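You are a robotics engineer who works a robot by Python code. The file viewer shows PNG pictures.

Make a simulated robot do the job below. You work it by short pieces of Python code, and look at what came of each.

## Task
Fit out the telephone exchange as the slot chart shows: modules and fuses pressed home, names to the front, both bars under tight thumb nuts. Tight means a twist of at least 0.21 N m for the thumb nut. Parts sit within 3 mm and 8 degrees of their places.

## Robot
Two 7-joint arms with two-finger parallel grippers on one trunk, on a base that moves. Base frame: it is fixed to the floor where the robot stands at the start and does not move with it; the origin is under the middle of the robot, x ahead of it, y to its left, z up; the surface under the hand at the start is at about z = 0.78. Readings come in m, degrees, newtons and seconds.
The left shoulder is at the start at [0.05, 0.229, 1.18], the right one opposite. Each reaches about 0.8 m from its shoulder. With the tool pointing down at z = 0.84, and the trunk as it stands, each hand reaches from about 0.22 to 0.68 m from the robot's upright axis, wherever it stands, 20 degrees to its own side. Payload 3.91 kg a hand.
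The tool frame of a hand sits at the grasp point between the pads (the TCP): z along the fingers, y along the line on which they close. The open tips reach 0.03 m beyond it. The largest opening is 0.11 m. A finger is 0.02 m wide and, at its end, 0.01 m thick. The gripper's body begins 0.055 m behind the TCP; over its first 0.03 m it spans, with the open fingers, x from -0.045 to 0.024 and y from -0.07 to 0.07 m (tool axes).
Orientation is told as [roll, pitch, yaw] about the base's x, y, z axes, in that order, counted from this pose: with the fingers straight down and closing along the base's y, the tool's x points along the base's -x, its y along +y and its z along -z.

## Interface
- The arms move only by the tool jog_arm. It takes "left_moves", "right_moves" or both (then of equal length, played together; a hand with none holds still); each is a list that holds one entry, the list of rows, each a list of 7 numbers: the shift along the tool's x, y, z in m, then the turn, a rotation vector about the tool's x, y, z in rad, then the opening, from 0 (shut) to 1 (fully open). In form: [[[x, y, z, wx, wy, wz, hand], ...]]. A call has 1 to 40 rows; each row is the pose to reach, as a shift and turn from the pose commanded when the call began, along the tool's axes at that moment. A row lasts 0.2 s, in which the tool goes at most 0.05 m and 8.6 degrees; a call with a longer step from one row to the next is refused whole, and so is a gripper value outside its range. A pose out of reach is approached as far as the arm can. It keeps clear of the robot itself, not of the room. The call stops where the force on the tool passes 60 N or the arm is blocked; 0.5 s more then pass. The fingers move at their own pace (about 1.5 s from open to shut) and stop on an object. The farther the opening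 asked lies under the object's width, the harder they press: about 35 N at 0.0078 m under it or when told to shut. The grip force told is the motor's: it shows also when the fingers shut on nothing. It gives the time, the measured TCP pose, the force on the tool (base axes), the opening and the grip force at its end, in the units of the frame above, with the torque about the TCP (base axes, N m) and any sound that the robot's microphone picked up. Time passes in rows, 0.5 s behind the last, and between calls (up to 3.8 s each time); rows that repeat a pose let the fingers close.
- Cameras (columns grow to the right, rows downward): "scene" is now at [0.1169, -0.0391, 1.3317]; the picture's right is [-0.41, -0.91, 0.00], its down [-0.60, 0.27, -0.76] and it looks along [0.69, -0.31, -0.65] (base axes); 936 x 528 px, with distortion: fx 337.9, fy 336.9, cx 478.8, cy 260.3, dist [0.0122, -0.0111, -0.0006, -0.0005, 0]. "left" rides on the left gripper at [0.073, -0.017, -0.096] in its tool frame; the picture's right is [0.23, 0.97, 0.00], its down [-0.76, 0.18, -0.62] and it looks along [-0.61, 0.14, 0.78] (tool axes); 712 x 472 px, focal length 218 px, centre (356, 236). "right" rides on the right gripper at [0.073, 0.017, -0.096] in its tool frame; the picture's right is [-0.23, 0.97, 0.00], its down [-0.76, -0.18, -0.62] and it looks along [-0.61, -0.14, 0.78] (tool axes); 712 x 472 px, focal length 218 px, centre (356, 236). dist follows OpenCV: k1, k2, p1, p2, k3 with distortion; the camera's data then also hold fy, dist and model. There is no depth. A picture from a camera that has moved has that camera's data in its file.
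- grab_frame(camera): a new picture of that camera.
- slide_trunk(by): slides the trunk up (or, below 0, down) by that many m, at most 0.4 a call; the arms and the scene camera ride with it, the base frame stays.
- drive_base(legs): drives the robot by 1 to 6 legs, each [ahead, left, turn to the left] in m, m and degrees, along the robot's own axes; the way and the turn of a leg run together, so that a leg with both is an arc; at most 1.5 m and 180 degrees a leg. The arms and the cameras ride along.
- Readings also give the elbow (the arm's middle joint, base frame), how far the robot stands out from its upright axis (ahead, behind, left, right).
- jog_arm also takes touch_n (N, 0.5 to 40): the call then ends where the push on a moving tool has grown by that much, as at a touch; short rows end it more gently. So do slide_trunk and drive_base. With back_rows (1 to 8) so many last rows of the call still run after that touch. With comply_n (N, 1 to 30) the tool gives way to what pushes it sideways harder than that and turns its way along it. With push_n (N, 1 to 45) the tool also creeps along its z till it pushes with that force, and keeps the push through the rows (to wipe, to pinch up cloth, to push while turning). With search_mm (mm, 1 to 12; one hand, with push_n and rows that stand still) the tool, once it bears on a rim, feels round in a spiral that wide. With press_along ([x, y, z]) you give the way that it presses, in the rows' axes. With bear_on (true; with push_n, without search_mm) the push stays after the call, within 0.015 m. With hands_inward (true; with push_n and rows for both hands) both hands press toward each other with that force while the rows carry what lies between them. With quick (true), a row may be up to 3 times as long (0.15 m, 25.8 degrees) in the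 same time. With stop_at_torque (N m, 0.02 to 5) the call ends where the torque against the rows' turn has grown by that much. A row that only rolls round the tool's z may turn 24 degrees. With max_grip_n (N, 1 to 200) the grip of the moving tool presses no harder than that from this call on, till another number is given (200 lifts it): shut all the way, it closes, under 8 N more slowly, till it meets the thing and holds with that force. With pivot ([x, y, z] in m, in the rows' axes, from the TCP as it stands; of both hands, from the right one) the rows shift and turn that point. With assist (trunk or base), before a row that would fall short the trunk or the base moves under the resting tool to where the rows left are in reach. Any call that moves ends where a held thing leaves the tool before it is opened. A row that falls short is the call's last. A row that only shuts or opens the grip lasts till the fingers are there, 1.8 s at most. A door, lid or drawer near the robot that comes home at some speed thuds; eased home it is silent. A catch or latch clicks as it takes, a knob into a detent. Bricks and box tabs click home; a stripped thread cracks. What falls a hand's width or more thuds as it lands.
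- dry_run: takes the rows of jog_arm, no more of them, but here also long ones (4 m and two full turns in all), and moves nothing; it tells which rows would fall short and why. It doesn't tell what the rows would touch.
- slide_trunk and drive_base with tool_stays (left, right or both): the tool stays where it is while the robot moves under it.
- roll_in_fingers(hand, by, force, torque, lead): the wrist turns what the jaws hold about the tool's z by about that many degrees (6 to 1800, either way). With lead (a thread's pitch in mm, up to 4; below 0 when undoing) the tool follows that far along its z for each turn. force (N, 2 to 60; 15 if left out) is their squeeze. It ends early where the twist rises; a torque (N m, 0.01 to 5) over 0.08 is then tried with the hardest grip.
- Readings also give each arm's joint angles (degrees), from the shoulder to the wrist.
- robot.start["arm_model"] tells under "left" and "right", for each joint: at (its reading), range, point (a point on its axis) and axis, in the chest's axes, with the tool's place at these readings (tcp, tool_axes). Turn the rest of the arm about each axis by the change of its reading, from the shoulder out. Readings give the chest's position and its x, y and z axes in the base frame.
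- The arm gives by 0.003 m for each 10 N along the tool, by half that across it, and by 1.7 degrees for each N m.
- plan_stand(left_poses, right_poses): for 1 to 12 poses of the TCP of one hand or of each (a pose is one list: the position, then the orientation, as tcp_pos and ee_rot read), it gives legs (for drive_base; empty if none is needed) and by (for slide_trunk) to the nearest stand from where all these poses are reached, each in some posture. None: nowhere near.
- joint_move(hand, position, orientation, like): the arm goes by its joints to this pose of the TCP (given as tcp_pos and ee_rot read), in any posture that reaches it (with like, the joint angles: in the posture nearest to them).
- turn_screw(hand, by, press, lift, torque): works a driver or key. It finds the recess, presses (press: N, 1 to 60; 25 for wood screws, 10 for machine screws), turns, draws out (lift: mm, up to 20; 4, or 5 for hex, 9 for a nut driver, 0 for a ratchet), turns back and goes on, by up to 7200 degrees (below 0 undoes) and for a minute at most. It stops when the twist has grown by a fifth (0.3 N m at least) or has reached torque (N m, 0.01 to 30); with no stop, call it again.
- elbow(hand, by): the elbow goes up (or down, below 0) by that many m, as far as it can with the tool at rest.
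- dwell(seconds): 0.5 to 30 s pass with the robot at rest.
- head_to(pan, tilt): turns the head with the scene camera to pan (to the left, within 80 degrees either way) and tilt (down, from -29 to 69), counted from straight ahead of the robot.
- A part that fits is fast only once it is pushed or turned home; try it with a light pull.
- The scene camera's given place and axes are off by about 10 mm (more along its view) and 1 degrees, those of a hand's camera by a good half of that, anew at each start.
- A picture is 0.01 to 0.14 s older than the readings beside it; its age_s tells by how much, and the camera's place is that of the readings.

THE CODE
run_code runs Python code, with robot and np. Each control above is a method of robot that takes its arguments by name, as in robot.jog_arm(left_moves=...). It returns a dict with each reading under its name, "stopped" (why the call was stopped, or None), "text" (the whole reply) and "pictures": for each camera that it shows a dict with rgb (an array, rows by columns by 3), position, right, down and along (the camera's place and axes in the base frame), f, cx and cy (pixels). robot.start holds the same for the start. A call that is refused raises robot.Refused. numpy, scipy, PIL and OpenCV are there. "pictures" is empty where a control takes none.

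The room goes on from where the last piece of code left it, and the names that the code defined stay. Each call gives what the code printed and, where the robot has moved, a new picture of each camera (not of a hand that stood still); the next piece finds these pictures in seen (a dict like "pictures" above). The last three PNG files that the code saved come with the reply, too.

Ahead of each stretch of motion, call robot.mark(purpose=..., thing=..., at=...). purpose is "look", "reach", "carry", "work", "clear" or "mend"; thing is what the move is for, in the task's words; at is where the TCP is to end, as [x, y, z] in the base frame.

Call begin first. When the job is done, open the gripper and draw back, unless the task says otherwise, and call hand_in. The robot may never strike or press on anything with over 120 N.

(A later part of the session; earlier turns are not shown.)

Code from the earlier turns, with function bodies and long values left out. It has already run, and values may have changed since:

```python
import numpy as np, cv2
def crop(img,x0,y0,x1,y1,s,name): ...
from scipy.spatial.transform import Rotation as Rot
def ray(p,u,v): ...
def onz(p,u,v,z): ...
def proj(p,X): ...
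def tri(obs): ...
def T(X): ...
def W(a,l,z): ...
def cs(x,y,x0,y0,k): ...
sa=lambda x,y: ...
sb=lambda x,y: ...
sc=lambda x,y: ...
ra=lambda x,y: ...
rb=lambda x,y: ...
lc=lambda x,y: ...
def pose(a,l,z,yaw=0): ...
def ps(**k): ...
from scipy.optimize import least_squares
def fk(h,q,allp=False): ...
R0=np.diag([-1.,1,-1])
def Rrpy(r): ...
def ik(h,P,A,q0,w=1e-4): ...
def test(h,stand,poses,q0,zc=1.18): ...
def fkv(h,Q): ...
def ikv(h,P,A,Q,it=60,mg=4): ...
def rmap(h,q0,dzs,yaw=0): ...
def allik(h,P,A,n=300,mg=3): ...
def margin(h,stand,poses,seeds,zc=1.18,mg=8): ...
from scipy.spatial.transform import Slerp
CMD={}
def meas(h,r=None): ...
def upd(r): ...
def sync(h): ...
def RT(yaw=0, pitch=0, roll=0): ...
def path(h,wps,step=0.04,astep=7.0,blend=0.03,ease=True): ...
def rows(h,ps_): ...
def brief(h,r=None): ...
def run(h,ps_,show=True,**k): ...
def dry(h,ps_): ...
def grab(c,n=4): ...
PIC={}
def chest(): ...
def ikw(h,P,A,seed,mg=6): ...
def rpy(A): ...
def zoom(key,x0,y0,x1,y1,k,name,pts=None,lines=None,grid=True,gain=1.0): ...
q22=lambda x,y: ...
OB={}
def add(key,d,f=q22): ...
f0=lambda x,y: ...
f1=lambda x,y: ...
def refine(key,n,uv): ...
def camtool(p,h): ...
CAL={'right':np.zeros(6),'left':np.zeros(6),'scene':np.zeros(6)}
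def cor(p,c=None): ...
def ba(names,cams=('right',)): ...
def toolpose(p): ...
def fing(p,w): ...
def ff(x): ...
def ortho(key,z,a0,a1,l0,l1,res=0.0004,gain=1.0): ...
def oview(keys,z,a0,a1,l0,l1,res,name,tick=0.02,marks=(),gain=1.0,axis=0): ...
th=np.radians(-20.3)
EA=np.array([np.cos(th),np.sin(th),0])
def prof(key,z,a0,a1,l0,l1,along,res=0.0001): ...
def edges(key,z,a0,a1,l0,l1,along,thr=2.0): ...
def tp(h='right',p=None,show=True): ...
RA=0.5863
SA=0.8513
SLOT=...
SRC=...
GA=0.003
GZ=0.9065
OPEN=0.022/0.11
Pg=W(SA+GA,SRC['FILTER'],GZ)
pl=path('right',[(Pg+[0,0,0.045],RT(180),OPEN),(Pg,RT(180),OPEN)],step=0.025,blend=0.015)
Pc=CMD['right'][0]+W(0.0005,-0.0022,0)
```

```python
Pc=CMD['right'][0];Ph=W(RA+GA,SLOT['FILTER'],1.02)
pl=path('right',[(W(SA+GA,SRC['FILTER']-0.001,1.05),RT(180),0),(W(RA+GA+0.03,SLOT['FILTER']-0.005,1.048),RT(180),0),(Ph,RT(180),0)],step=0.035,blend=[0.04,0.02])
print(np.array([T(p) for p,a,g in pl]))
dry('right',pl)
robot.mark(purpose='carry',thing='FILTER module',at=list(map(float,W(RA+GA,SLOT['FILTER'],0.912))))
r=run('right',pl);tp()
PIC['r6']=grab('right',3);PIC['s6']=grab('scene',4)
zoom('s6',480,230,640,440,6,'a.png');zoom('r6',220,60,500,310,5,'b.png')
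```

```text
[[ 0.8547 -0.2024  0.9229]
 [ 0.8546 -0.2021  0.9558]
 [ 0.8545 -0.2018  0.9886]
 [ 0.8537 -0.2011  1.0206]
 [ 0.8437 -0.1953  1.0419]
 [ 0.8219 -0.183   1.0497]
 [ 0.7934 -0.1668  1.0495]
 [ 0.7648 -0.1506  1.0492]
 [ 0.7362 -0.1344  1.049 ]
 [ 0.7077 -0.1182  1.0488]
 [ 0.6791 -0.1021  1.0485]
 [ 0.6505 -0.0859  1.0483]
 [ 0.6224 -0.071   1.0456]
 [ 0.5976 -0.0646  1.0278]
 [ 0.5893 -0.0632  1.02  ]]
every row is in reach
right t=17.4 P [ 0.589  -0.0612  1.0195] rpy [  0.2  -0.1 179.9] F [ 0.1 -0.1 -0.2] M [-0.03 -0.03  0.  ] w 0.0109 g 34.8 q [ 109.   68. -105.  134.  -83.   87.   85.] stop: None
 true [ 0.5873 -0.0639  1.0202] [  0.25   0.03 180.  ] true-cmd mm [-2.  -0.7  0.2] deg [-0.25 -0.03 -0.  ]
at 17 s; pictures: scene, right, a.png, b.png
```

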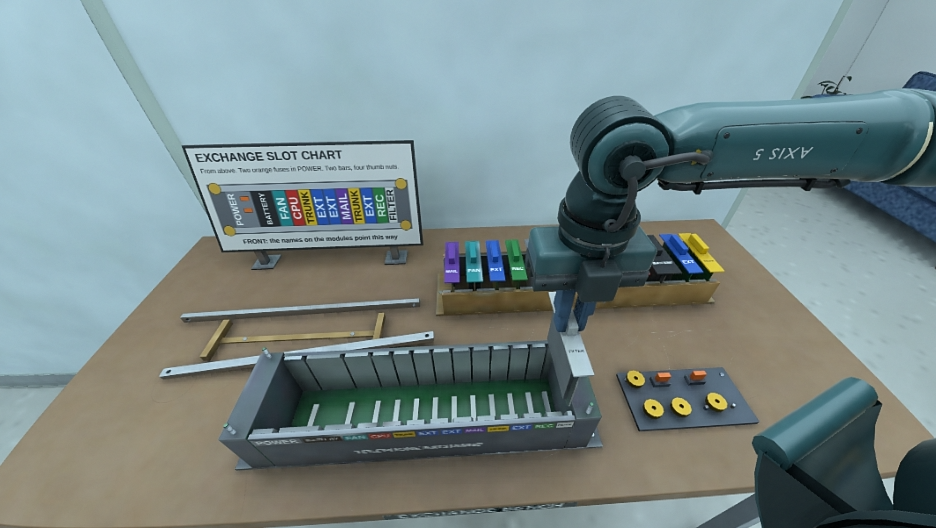

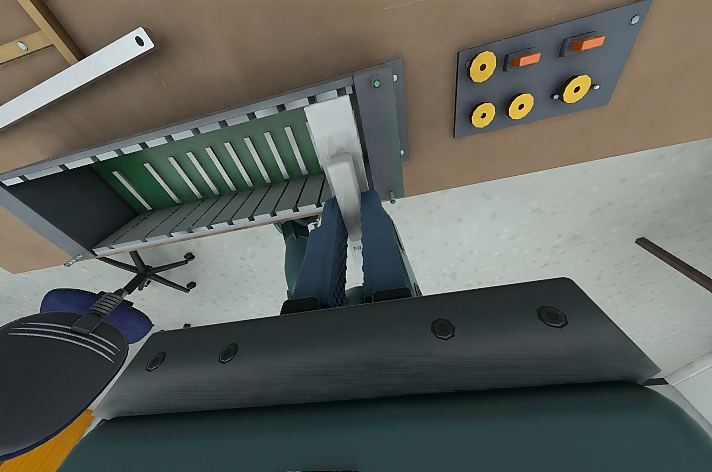

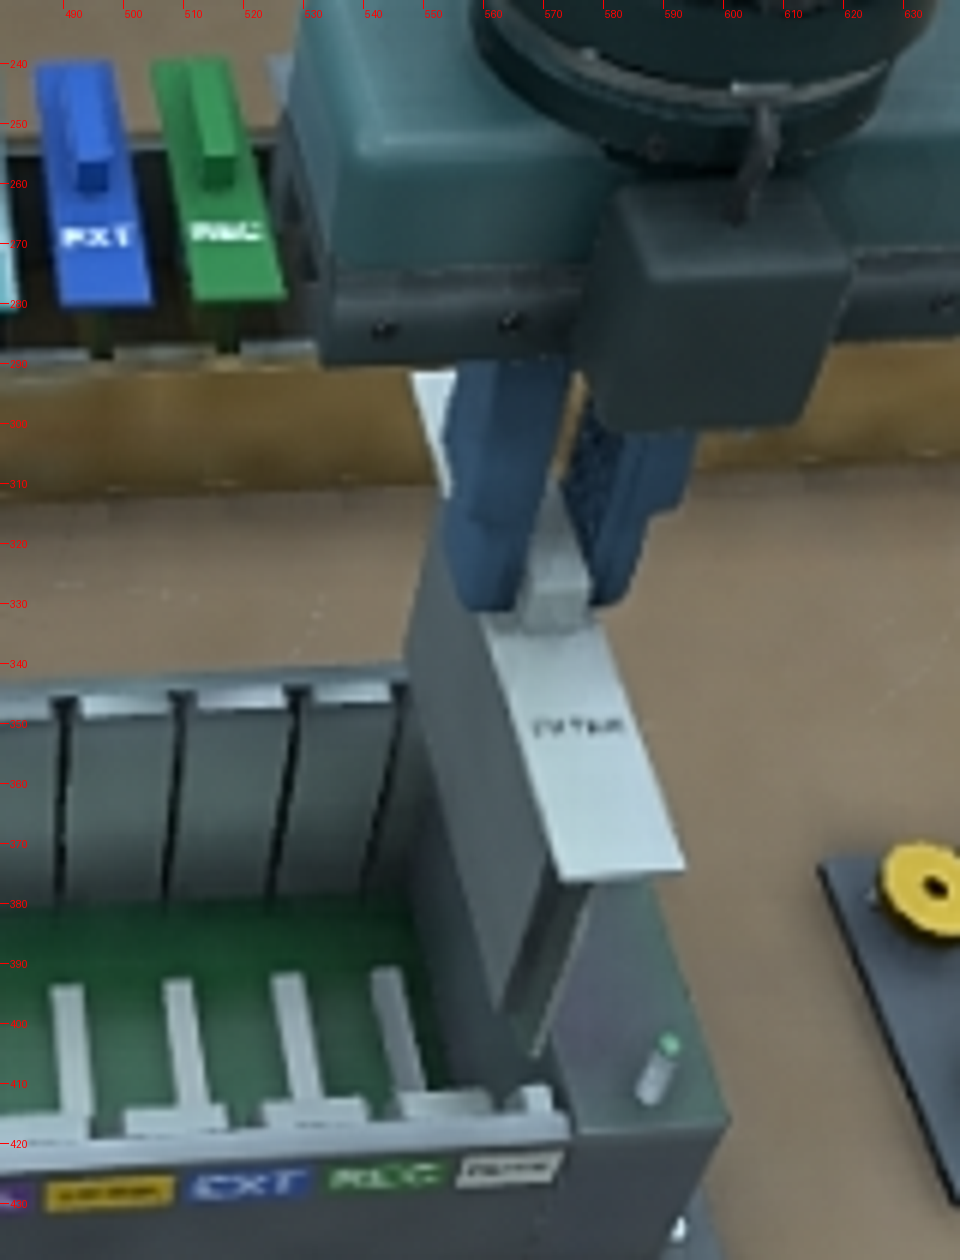

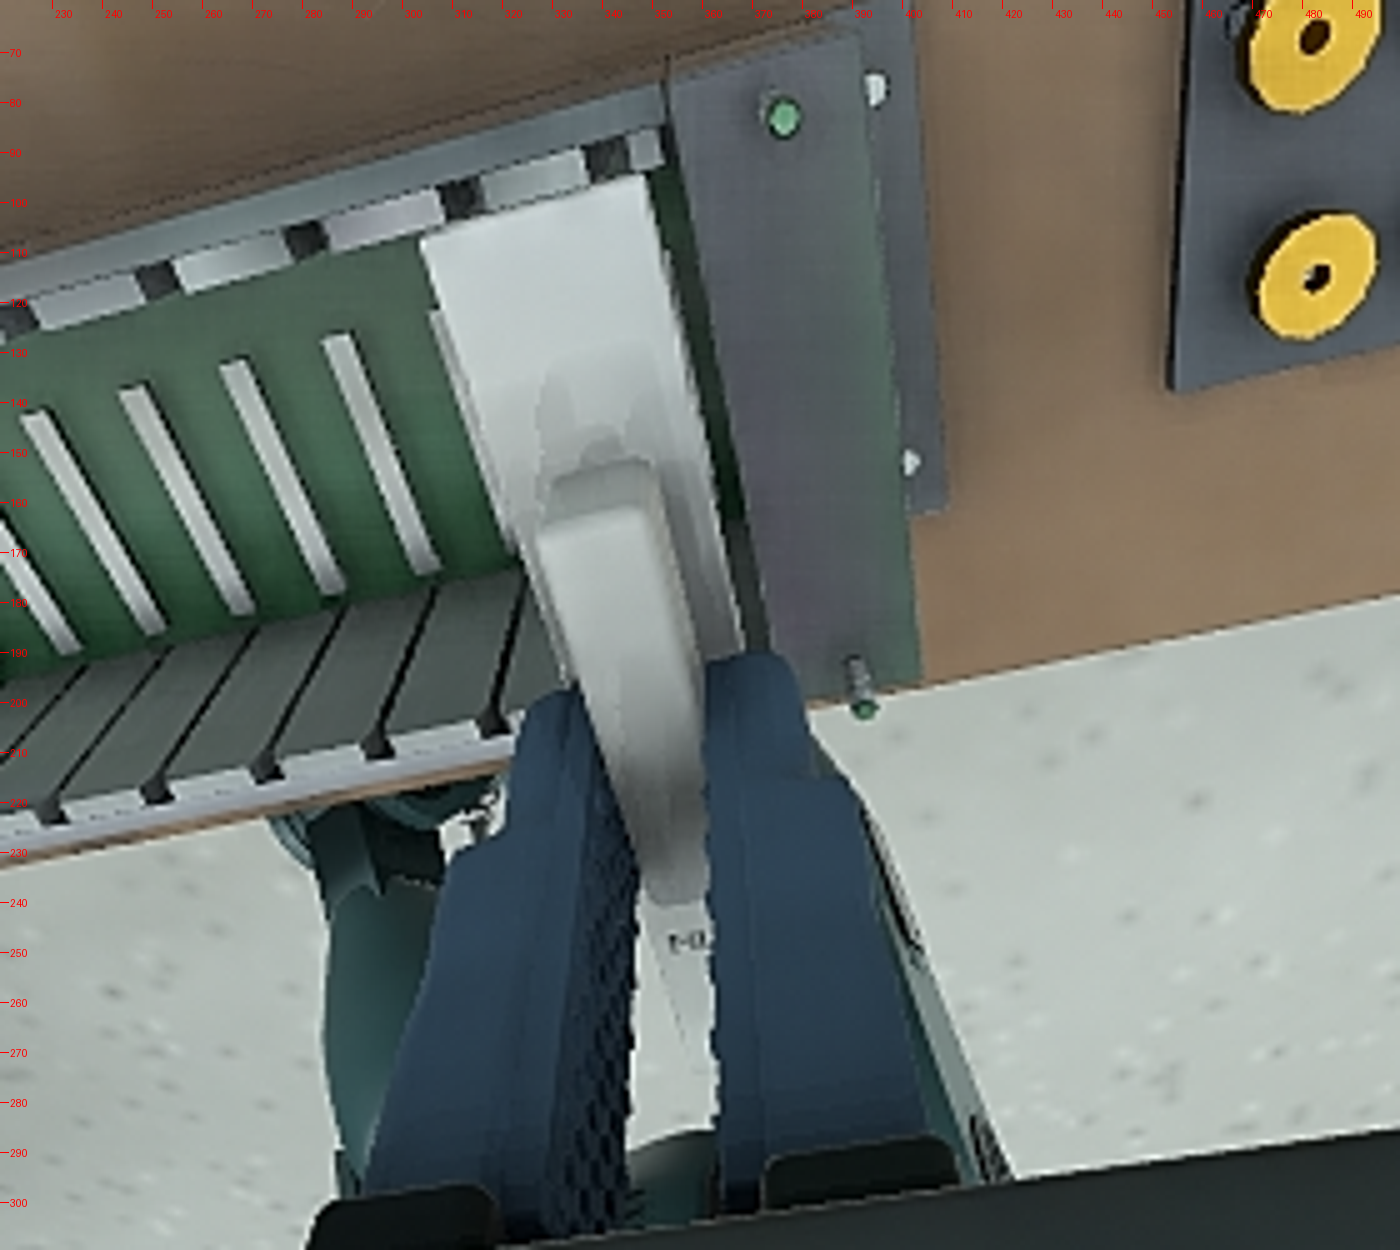

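```python
for z in(0.876,0.878):
    print(z,edges('r6',z,0.637,0.641,-0.08,0.25,'l',4)[0])
    print(edges('r6',z,0.51,0.66,0.0,0.015,'a',3)[0])
x,v=prof('r6',0.791,0.56,0.60,-0.05,0.33,'l');w=v[:,0];m=(w>(np.percentile(w,95)+np.percentile(w,30))/2).astype(int);d=np.diff(np.r_[0,m,0]);i0=np.where(d>0)[0];i1=np.where(d<0)[0]-1
print(np.round((x[i0]+x[i1])/2*1000,1))
# scene camera calibration from known rack and stand points
def addk(key,d):
    for n,(X,uv) in d.items():KN.append((key,np.array(X),np.array(uv,float)))
KN=[]
def sview(key,name,box,k=5,extra=()):
    p=cor(PIC[key]);L=[]
    L.append(proj(p,[W(a,l_,0.879) for a,l_ in[(0.5243,-0.109),(0.6483,-0.109),(0.6483,0.367),(0.5243,0.367),(0.5243,-0.109)]]))
    for n,l_ in SLOT.items():L.append(proj(p,[W(0.54,l_,0.791),W(0.61,l_,0.791)]))
    zoom(key,*box,k,name,lines=L+[proj(p,e) for e in extra])
sview('s3','a.png',(205,320,620,480),4)
oview(['r6'],0.877,0.51,0.665,-0.12,0.10,0.0002,'b.png',marks=[(a,l_) for l_ in SLOT.values() for a in(0.5303,0.6423)])
```

```text
0.876 [243.1 241.  209.8 203.7 201.9 178.7 170.8 148.5 140.6 138.9 118.3 110.4 108.8  88.3  80.2  58.1  50.   27.9  20.1  -2.2 -10.1 -32.4 -40.4 -59.6
 -67.7 -73.2 -76.2]
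[647.9 641.8 636.2 535.9 524.2 520.2 514.2 512.3 510.6]
0.878 [248.2 240.3 238.2 207.3 201.2 199.5 176.4 168.7 146.5 138.7 116.6 108.8 107.2  86.8  78.8  56.9  48.9  27.   19.2  -2.9 -10.7 -32.8 -40.8 -59.8
 -67.8 -73.3 -76.2]
[648.  641.9 636.4 536.9 525.3 521.4 515.4 513.5 511.3]
[300.7 244.8 204.  173.  143.1 113.1  83.2  53.2  23.3 -26.4]
at 17 s; pictures: a.png, b.png
```

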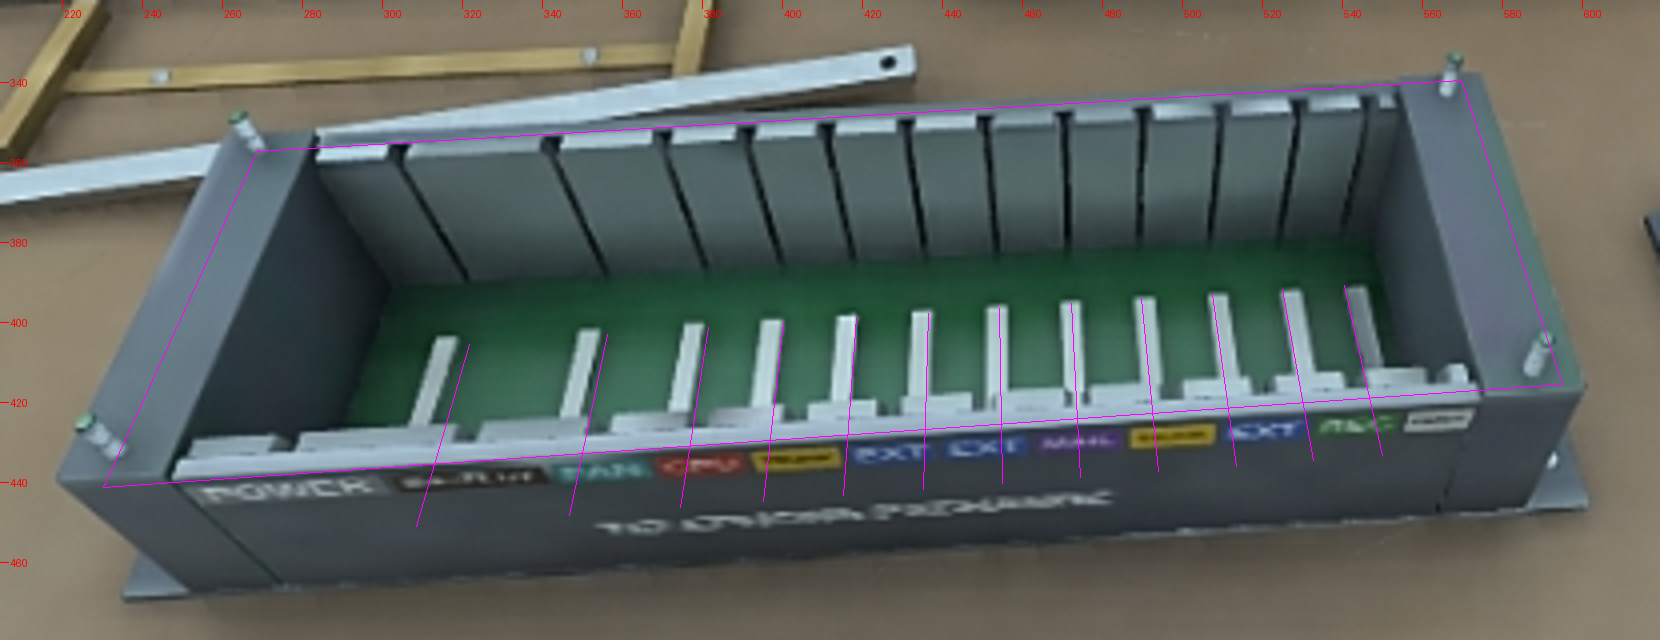

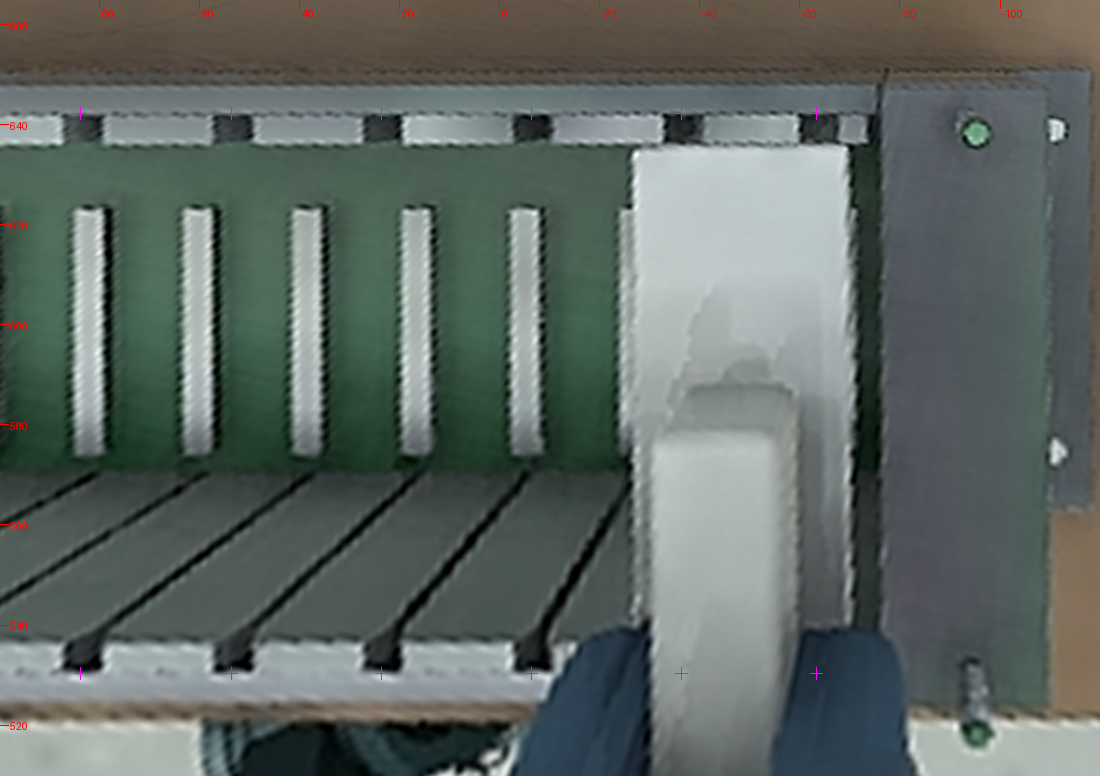

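```python
f4=lambda x,y:cs(x,y,205,320,4)
SK=[(W(0.5243,0.368,0.879),f4(57,478)),(W(0.5243,-0.109,0.879),f4(1587,385)),(W(0.6481,-0.109,0.879),f4(1478,72)),(W(0.6481,-0.076,0.879),f4(1398,76)),(W(0.6481,0.335,0.879),f4(312,131))]
PTS={}
for n in('b_h1R','w_rs1','w_rs2','b_nA','b_nB','b_nC','b_nD','w_ts1'):
    PTS[n]=tri([(cor(PIC[k]),*uv) for k,uv in OB[n].items() if k!='r0'])[0]
for n,uv in dict(b_h1R=f4(888,62),w_rs1=f4(589,55),w_rs2=f4(161,76),b_nA=(635.5,378),b_nB=(653.5,407.5),b_nC=(680.5,406),b_nD=(716,401)).items():
    SK.append((PTS[n],refine('s3',n,uv)))
for l_,uv in((-0.0451-0.014,(526.5,278.5)),(-0.003+0.014,(489,279.8))):SK.append((W(0.7893,l_,0.875),uv))
def fs(c):return np.r_[(proj(cor(PIC['s3'],c),[X for X,u in SK])-np.array([u for X,u in SK])).ravel()]
s_=least_squares(fs,np.zeros(6),loss='soft_l1',x_scale=0.001);CAL['scene']=s_.x;print(np.degrees(s_.x[:3]),s_.x[3:],np.round(s_.fun,1))
def ona(p,u,v,a):
    o,d=ray(cor(p),u,v);return o+d*(a-o@EA)/(d@EA)
print('card tip',T(ona(PIC['s6'],*cs(535,1055,480,230,6),0.584-0.055)))
print('plate front corners',T(ona(PIC['s6'],*cs(560,879,480,230,6),0.584-0.062)),T(ona(PIC['s6'],*cs(686,868,480,230,6),0.584-0.062)))
print(edges('r6',0.9885,0.62,0.66,-0.068,-0.058,'a',3),edges('r6',0.9885,0.63,0.64,-0.085,-0.04,'l',3))
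```

```text
[ 0.5912 -0.6245 -0.3875] [0.0046 0.0152 0.0206] [-2.1  0.  -0.6  1.   0.3  0.2 -0.6  0.2  0.5 -0.3  0.   0.   0.7 -0.4 -0.1  0.2 -0.3 -0.5  0.4 -0.4  0.1 -0.5 -0.2 -0.7  0.8  0.6  1.2  0.8]
card tip [ 0.529  -0.0643  0.9039]
plate front corners [ 0.522  -0.0534  0.9836] [ 0.522  -0.0758  0.9851]
(array([652.9, 649.6, 646.4, 622.1]), array([ 5. ,  4.8, 13.6,  3.8])) (array([-42.8, -51.2, -52.8, -75.2, -78.3]), array([21.3, 15. ,  7.7, 16.7,  7.3]))
at 17 s; pictures: none, as the robot has not moved
```

```python
Pc=CMD['right'][0]+W(0.0018,0.0003,0)
at=lambda z:np.r_[Pc[:2],z]
robot.mark(purpose='carry',thing='FILTER module',at=list(map(float,at(0.912))))
pl=[(at(z),RT(180),0) for z in(1.01,1.0,0.99,0.97,0.95,0.93,0.915,0.908)]
r=run('right',pl,touch_n=7);tp();print(r['text'])
PIC['r7']=grab('right',3);PIC['s7']=grab('scene',3)
zoom('s7',480,280,640,460,6,'a.png');zoom('r7',220,40,500,310,4,'b.png')
```

```text
right t=21.0 P [ 0.5916 -0.064   0.9529] rpy [ -0.6   0.  179.9] F [-0.2  2.  -2.6] M [ 0.14  0.03 -0.06] w 0.0109 g 34.9 q [  99.   68. -110.  134.  -95.   79.   85.] stop: stopped in row 6 (right hand): the force on the tool changed by as much as was asked; the commanded pose now lies on the row's line, as far along as the tool got
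 true [ 0.5897 -0.0642  0.953 ] [ -0.6   -0.03 179.92] true-cmd mm [-1.9 -0.1  0.1] deg [-0.    0.03  0.02]
t: 21.0
left_tcp_pos: [0.5431, 0.3843, 1.0987]
left_ee_rot: [0.0, 0.0, -0.3]
left_force: [-0.1, -0.6, -0.7]
left_wrist_torque: [0.03, 0.02, -0.02]
left_width: 0.1098
left_grasp_force: 0.0
left_joint angles: [78.2, 87.7, -57.1, 119.0, -79.8, 108.6, -147.1]
left_elbow: [0.2927, 0.5221, 1.1895]
right_tcp_pos: [0.5326, -0.2653, 0.9529]
right_ee_rot: [-0.6, 0.0, 159.6]
right_force: [0.5, 2.0, -2.6]
right_wrist_torque: [0.14, -0.02, -0.06]
right_width: 0.0109
right_grasp_force: 34.9
right_joint angles: [99.1, 68.5, -109.6, 133.8, -95.2, 79.1, 85.4]
right_elbow: [0.3884, -0.5257, 1.1997]
right joints allow a turn about the tool's z of: [80.0, -250.0]
trunk travel left (down, up): [-0.405, 0.098]
robot x, y, heading: [0.2109, -0.0141, -0.2]
stands out: [0.412, 0.295, 0.6, 0.574]
chest position: [0.2111, -0.0157, 1.1856]
chest axes: [[1.0, -0.0041, -0.0002], [0.0041, 1.0, -0.0001], [0.0002, 0.0001, 1.0]]
head pan, tilt: [-24.0, 40.7]
stopped in row 6 (right hand): the force on the tool changed by as much as was asked; the commanded pose now lies on the row's line, as far along as the tool got
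at 21 s; pictures: scene, right, a.png, b.png
```

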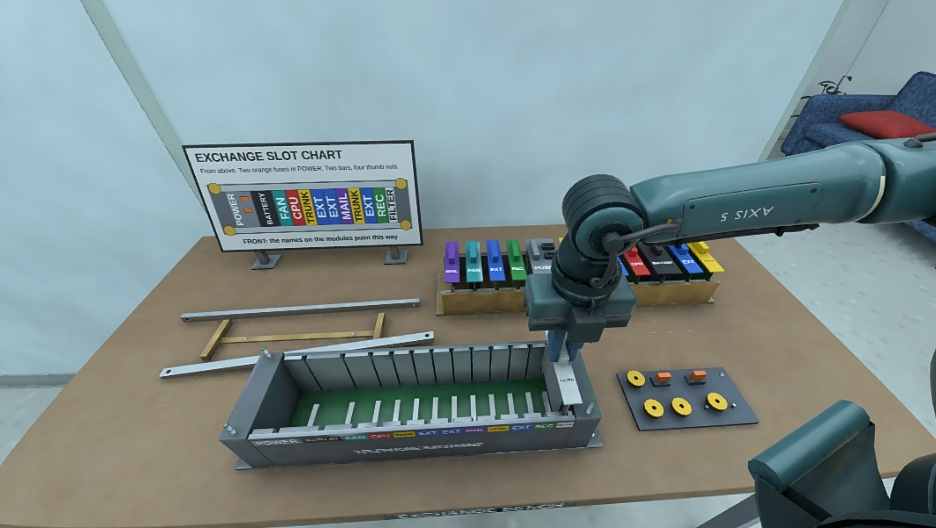

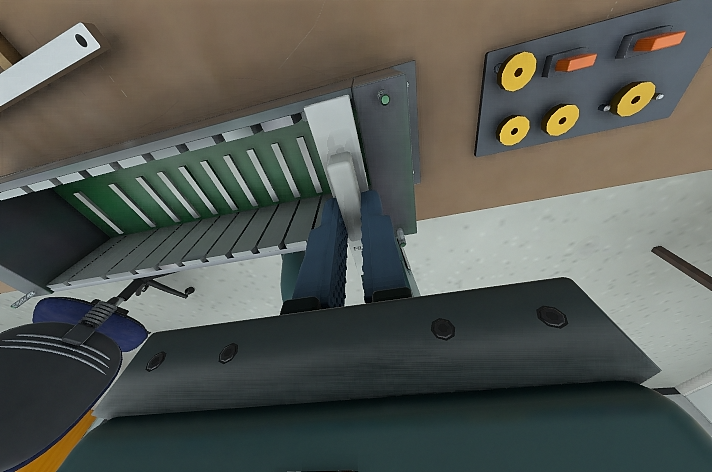

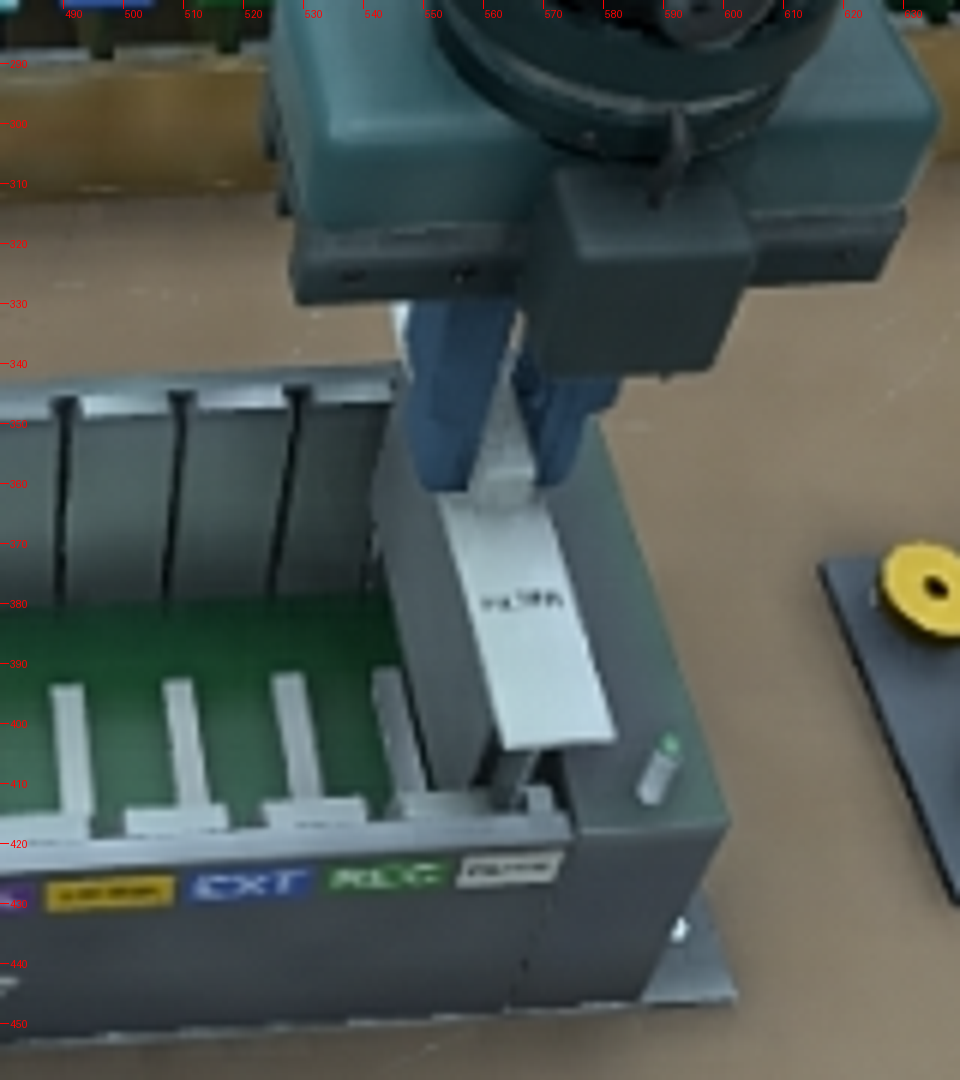

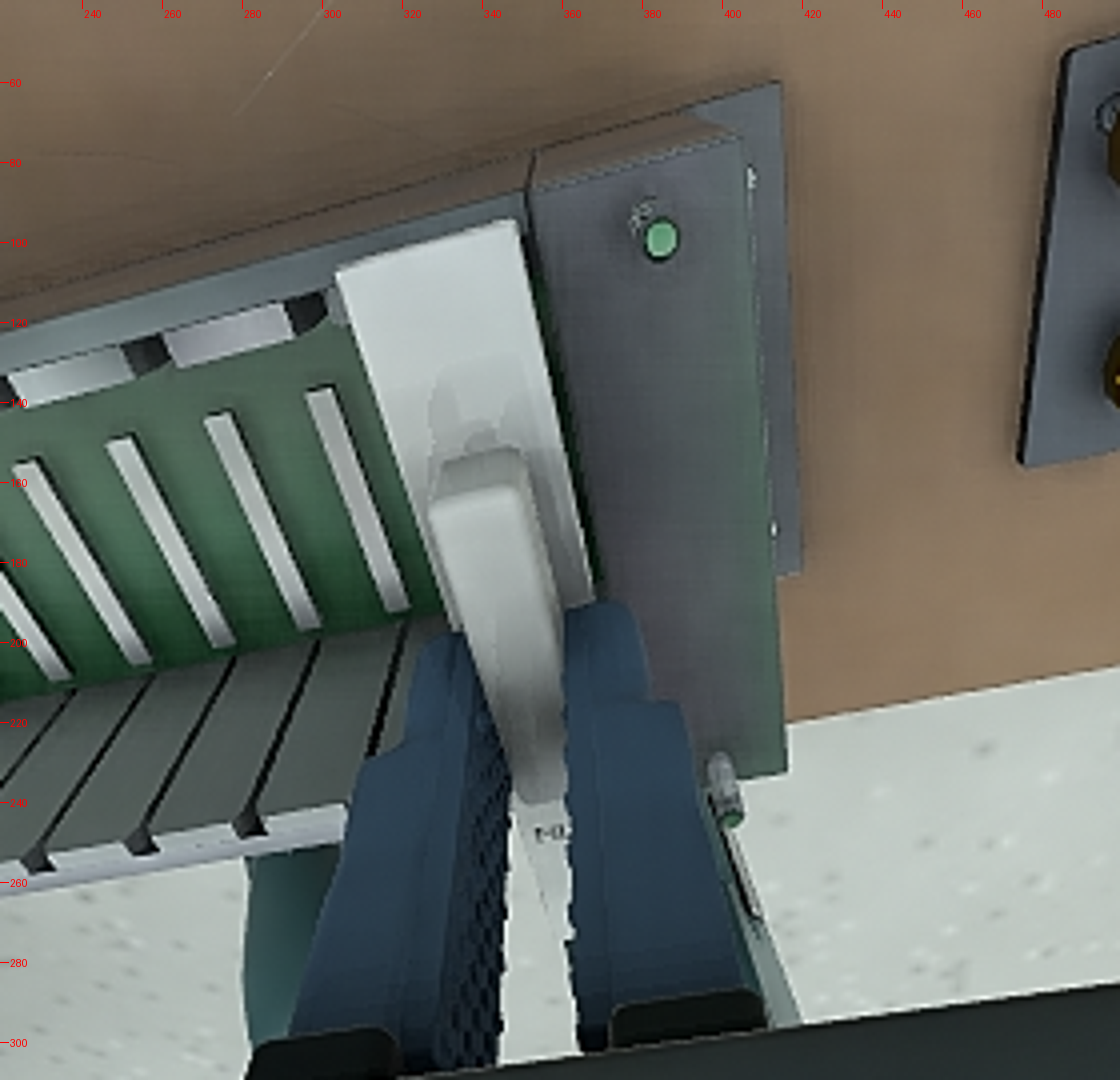

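```python
def run(h,ps_,show=True,**k):
    P0_,A0_,g0=CMD[h]
    r=upd(robot.jog_arm(**{h+'_moves':[rows(h,ps_)]},**k))
    CMD[h]=list(ps_[-1])
    if r['stopped'] or any(x in k for x in('push_n','comply_n')):
        Pt_,At_=tp(h,show=False)
        if 'comply_n' in k or 'search_mm' in k: CMD[h]=[Pt_,At_,ps_[-1][2]]
        elif 'push_n' in k and not r['stopped']:
            z=ps_[-1][1][:,2];CMD[h][0]=ps_[-1][0]+z*((Pt_-ps_[-1][0])@z)
        else:
            pts=[(P0_,A0_,g0)]+list(ps_);best=None
            for (p,a,g),(q,b,g2) in zip(pts[:-1],pts[1:]):
                d=q-p;u=np.clip((Pt_-p)@d/max(d@d,1e-12),0,1);X=p+u*d;e=np.linalg.norm(X-Pt_)
                if best is None or e<best[0]:best=(e,X,Slerp([0,1],Rot.from_matrix([a,b]))(u).as_matrix(),g+u*(g2-g))
            CMD[h]=list(best[1:])
    if show: brief(h)
    ex=[k_ for k_ in r if k_ not in robot.start and 'joints allow' not in k_]
    if ex: print('  ',{k_:r[k_] for k_ in ex})
    return r
CMD['right']=[at(0.953),RT(180),0]
Pc=Pc+W(-0.0003,0.0012,0)
pl=[(at(z),RT(180),0) for z in(0.945,0.93,0.92,0.912,0.905)]
r=run('right',pl,touch_n=12);tp()
```

```text
right t=22.1 P [ 0.5912 -0.0623  0.9504] rpy [  0.    0.3 180. ] F [-1.   0.9 -7.7] M [ 0.03 -0.05  0.02] w 0.0109 g 34.8 q [  98.   68. -110.  134.  -96.   79.   86.] stop: stopped in row 2 (right hand): the force on the tool changed by as much as was asked; the commanded pose now lies on the row's line, as far along as the tool got
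   {'stopped in row 2 (right hand)': "the force on the tool changed by as much as was asked; the commanded pose now lies on the row's line, as far along as the tool got"}
 true [ 0.5894 -0.0623  0.9497] [ -0.04   0.33 179.95] true-cmd mm [-1.5  0.1  0.1] deg [ 0.04 -0.33 -0.05]
at 22 s; pictures: scene, right
```

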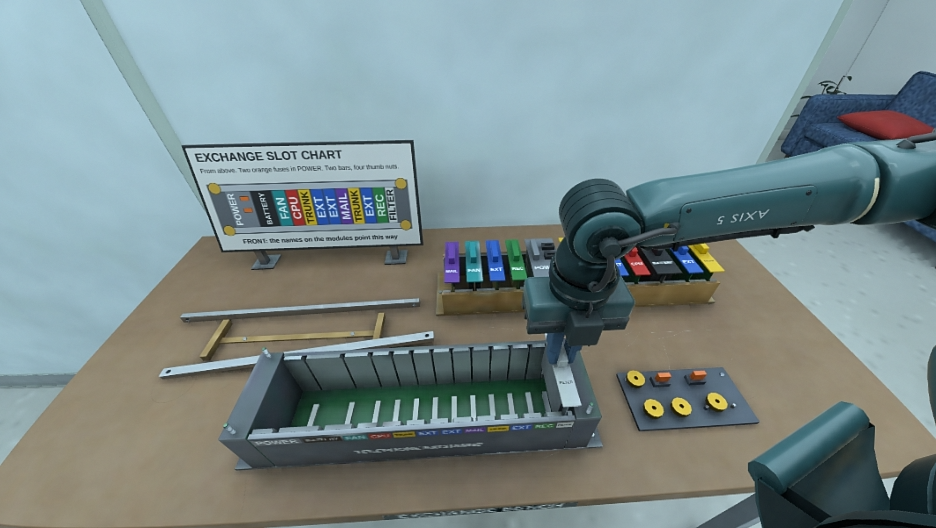

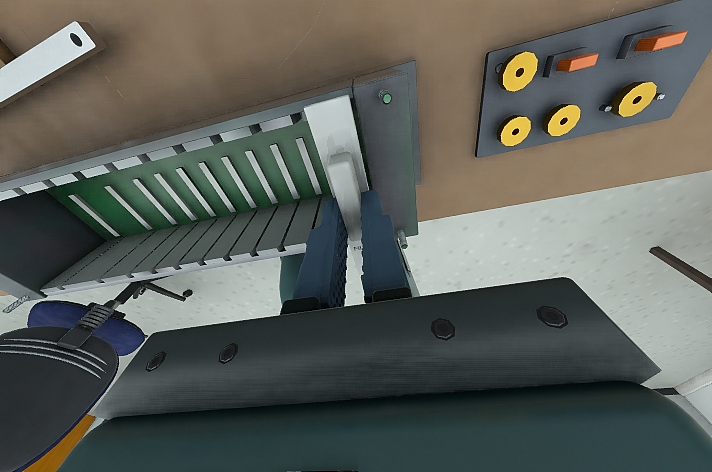

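```python
Pc=Pc+W(0,-0.0005,0)
pl=[(at(z),RT(180),0) for z in(0.946,0.943,0.94,0.94,0.94)]
r=run('right',pl);tp()
PIC['r8']=grab('right',3);PIC['s8']=grab('scene',3)
zoom('s8',510,330,610,440,9,'a.png',gain=1.4);zoom('r8',270,70,420,260,6,'b.png')
```

```text
right t=23.2 P [ 0.5918 -0.0619  0.949 ] rpy [  0.5   0.1 179.9] F [ 0.2 -1.1  8.6] M [-0.24  0.03 -0.02] w 0.0109 g 35.0 q [  98.   67. -110.  133.  -97.   79.   87.] stop: None
   {'left_mean force': [-0.41, 0.28, 0.2], 'right_mean force': [-1.53, -1.79, 9.08]}
 true [ 0.5904 -0.0626  0.9476] [  0.65   0.15 179.87] true-cmd mm [-0.4 -0.4  7.6] deg [-0.65 -0.15 -0.13]
at 23 s; pictures: scene, right, a.png, b.png
```

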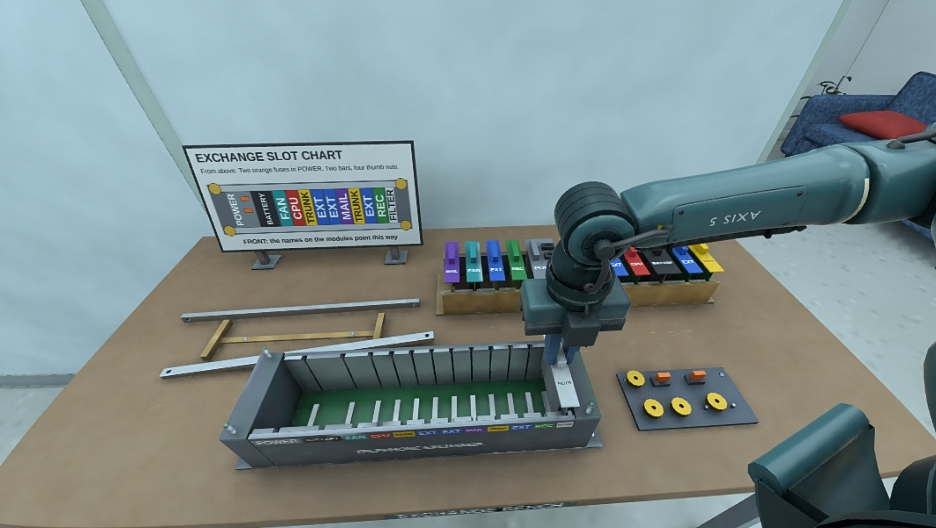

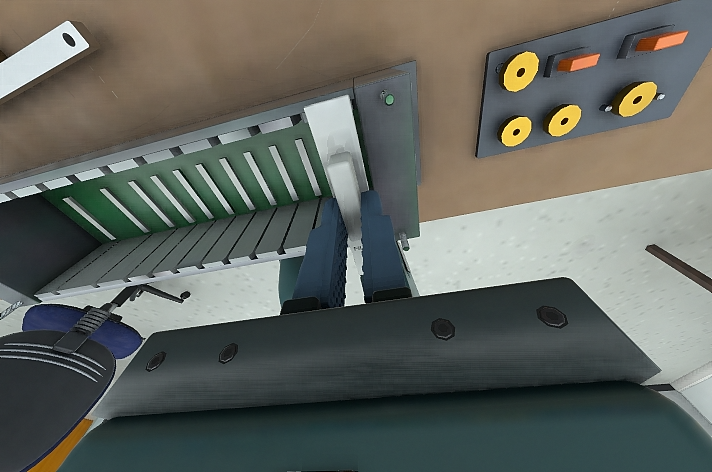

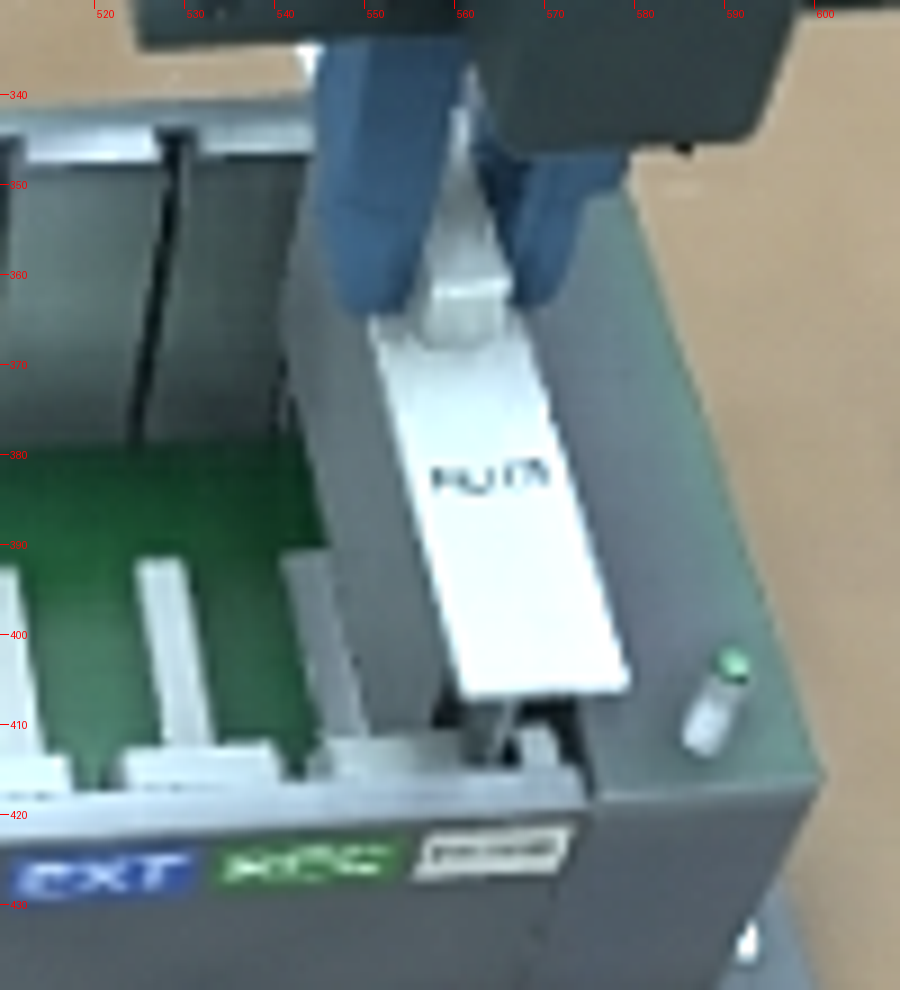

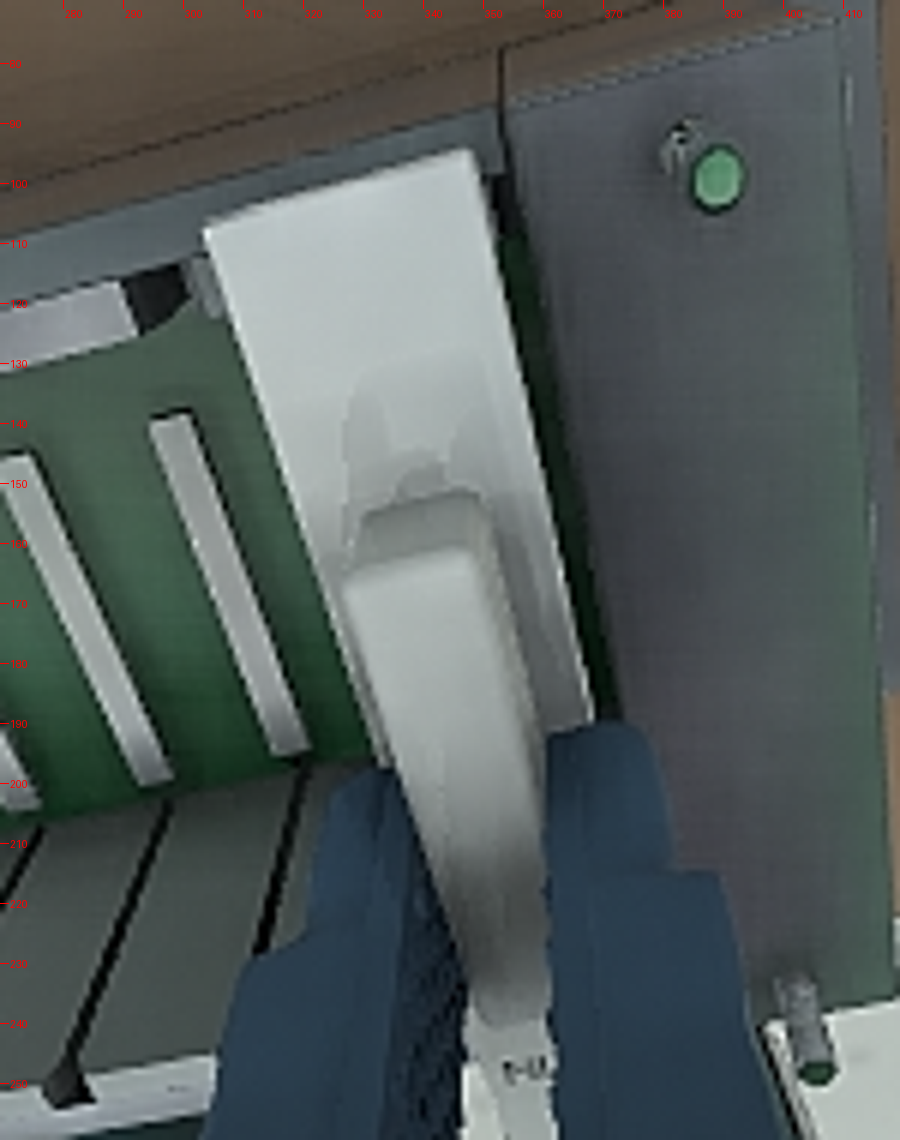

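```python
pl=[(at(z),RT(180),0) for z in(0.935,0.93,0.925,0.925,0.925)]
r=run('right',pl,touch_n=14);tp()
```

```text
right t=24.4 P [ 0.5907 -0.0619  0.9331] rpy [  0.5   0.2 179.8] F [ 0.4 -2.6  9.7] M [-0.22  0.02 -0.02] w 0.0109 g 34.8 q [  96.   66. -111.  133.  -99.   78.   87.] stop: None
   {'left_mean force': [0.23, -0.04, 0.19], 'right_mean force': [-1.19, -2.9, 9.74]}
 true [ 0.59   -0.0628  0.9328] [  0.57   0.37 179.89] true-cmd mm [-0.8 -0.6  7.8] deg [-0.57 -0.37 -0.11]
at 24 s; pictures: scene, right
```

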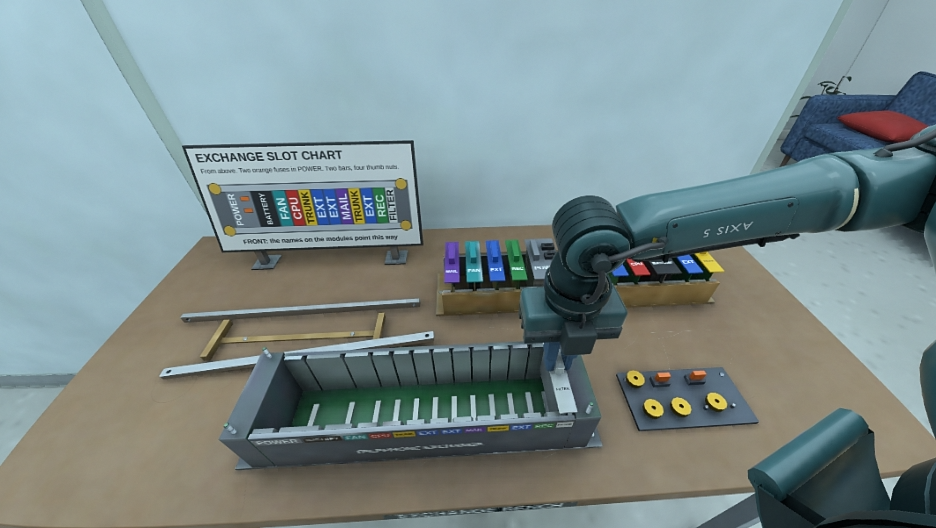

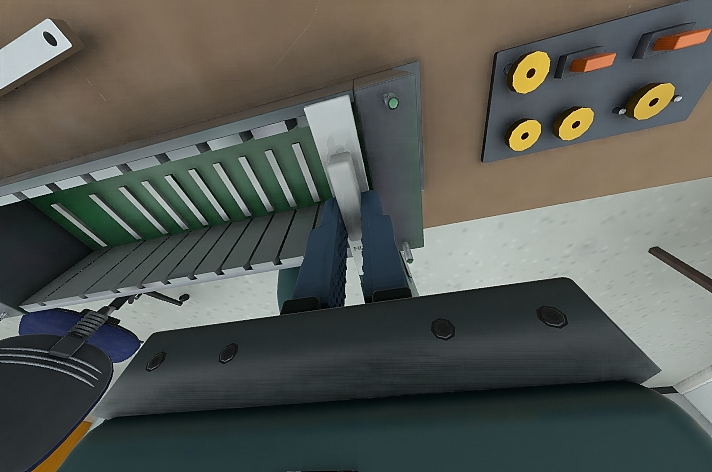

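```python
Pc=Pc+W(0,-0.001,0)
robot.mark(purpose='work',thing='FILTER module (press home)',at=list(map(float,at(0.91))))
pl=[(at(z),RT(180),0) for z in(0.92,0.915,0.915,0.915,0.915)]
r=run('right',pl,push_n=30);tp();print(r['text'])
PIC['r9']=grab('right',3);PIC['s9']=grab('scene',3)
zoom('s9',510,330,610,440,9,'a.png',gain=1.2);zoom('r9',270,70,420,260,6,'b.png')
```

```text
right t=25.7 P [ 0.5906 -0.0613  0.9129] rpy [  0.3   0.1 179.9] F [ 0.8 -4.5 21.3] M [-0.21  0.27  0.01] w 0.011 g 35.0 q [  93.   66. -112.  132. -102.   75.   87.] stop: None
   {'left_mean force': [0.28, -0.06, 0.08], 'right_mean force': [-0.98, -3.24, 12.91], 'heard': 'snap'}
 true [ 0.5895 -0.0626  0.9123] [  0.5    0.02 179.85] true-cmd mm [-1.3  0.6  0. ] deg [-0.5  -0.02 -0.15]
t: 25.7
left_tcp_pos: [0.5415, 0.3842, 1.0991]
left_ee_rot: [0.0, -0.1, -0.3]
left_force: [1.3, -1.5, -0.4]
left_mean force: [0.28, -0.06, 0.08]
left_wrist_torque: [0.04, -0.02, -0.02]
left_width: 0.1098
left_grasp_force: 0.1
left_joint angles: [78.2, 87.7, -57.2, 119.0, -79.8, 108.5, -147.1]
left_elbow: [0.2927, 0.5221, 1.1895]
right_tcp_pos: [0.5327, -0.2624, 0.9129]
right_ee_rot: [0.3, 0.1, 159.6]
right_force: [-0.8, -4.5, 21.3]
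right_mean force: [-0.98, -3.24, 12.91]
right_wrist_torque: [-0.1, 0.33, 0.01]
right_width: 0.011
right_grasp_force: 35.0
right_joint angles: [92.6, 65.8, -111.7, 131.5, -102.3, 75.2, 87.3]
right_elbow: [0.4001, -0.5194, 1.1856]
right joints allow a turn about the tool's z of: [80.0, -260.0]
trunk travel left (down, up): [-0.405, 0.098]
robot x, y, heading: [0.2109, -0.0141, -0.2]
stands out: [0.413, 0.295, 0.6, 0.568]
chest position: [0.2101, -0.0149, 1.1857]
chest axes: [[1.0, -0.0043, 0.0012], [0.0043, 1.0, -0.0004], [-0.0012, 0.0004, 1.0]]
head pan, tilt: [-24.0, 40.7]
heard: snap
at 26 s; pictures: scene, right, a.png, b.png
```

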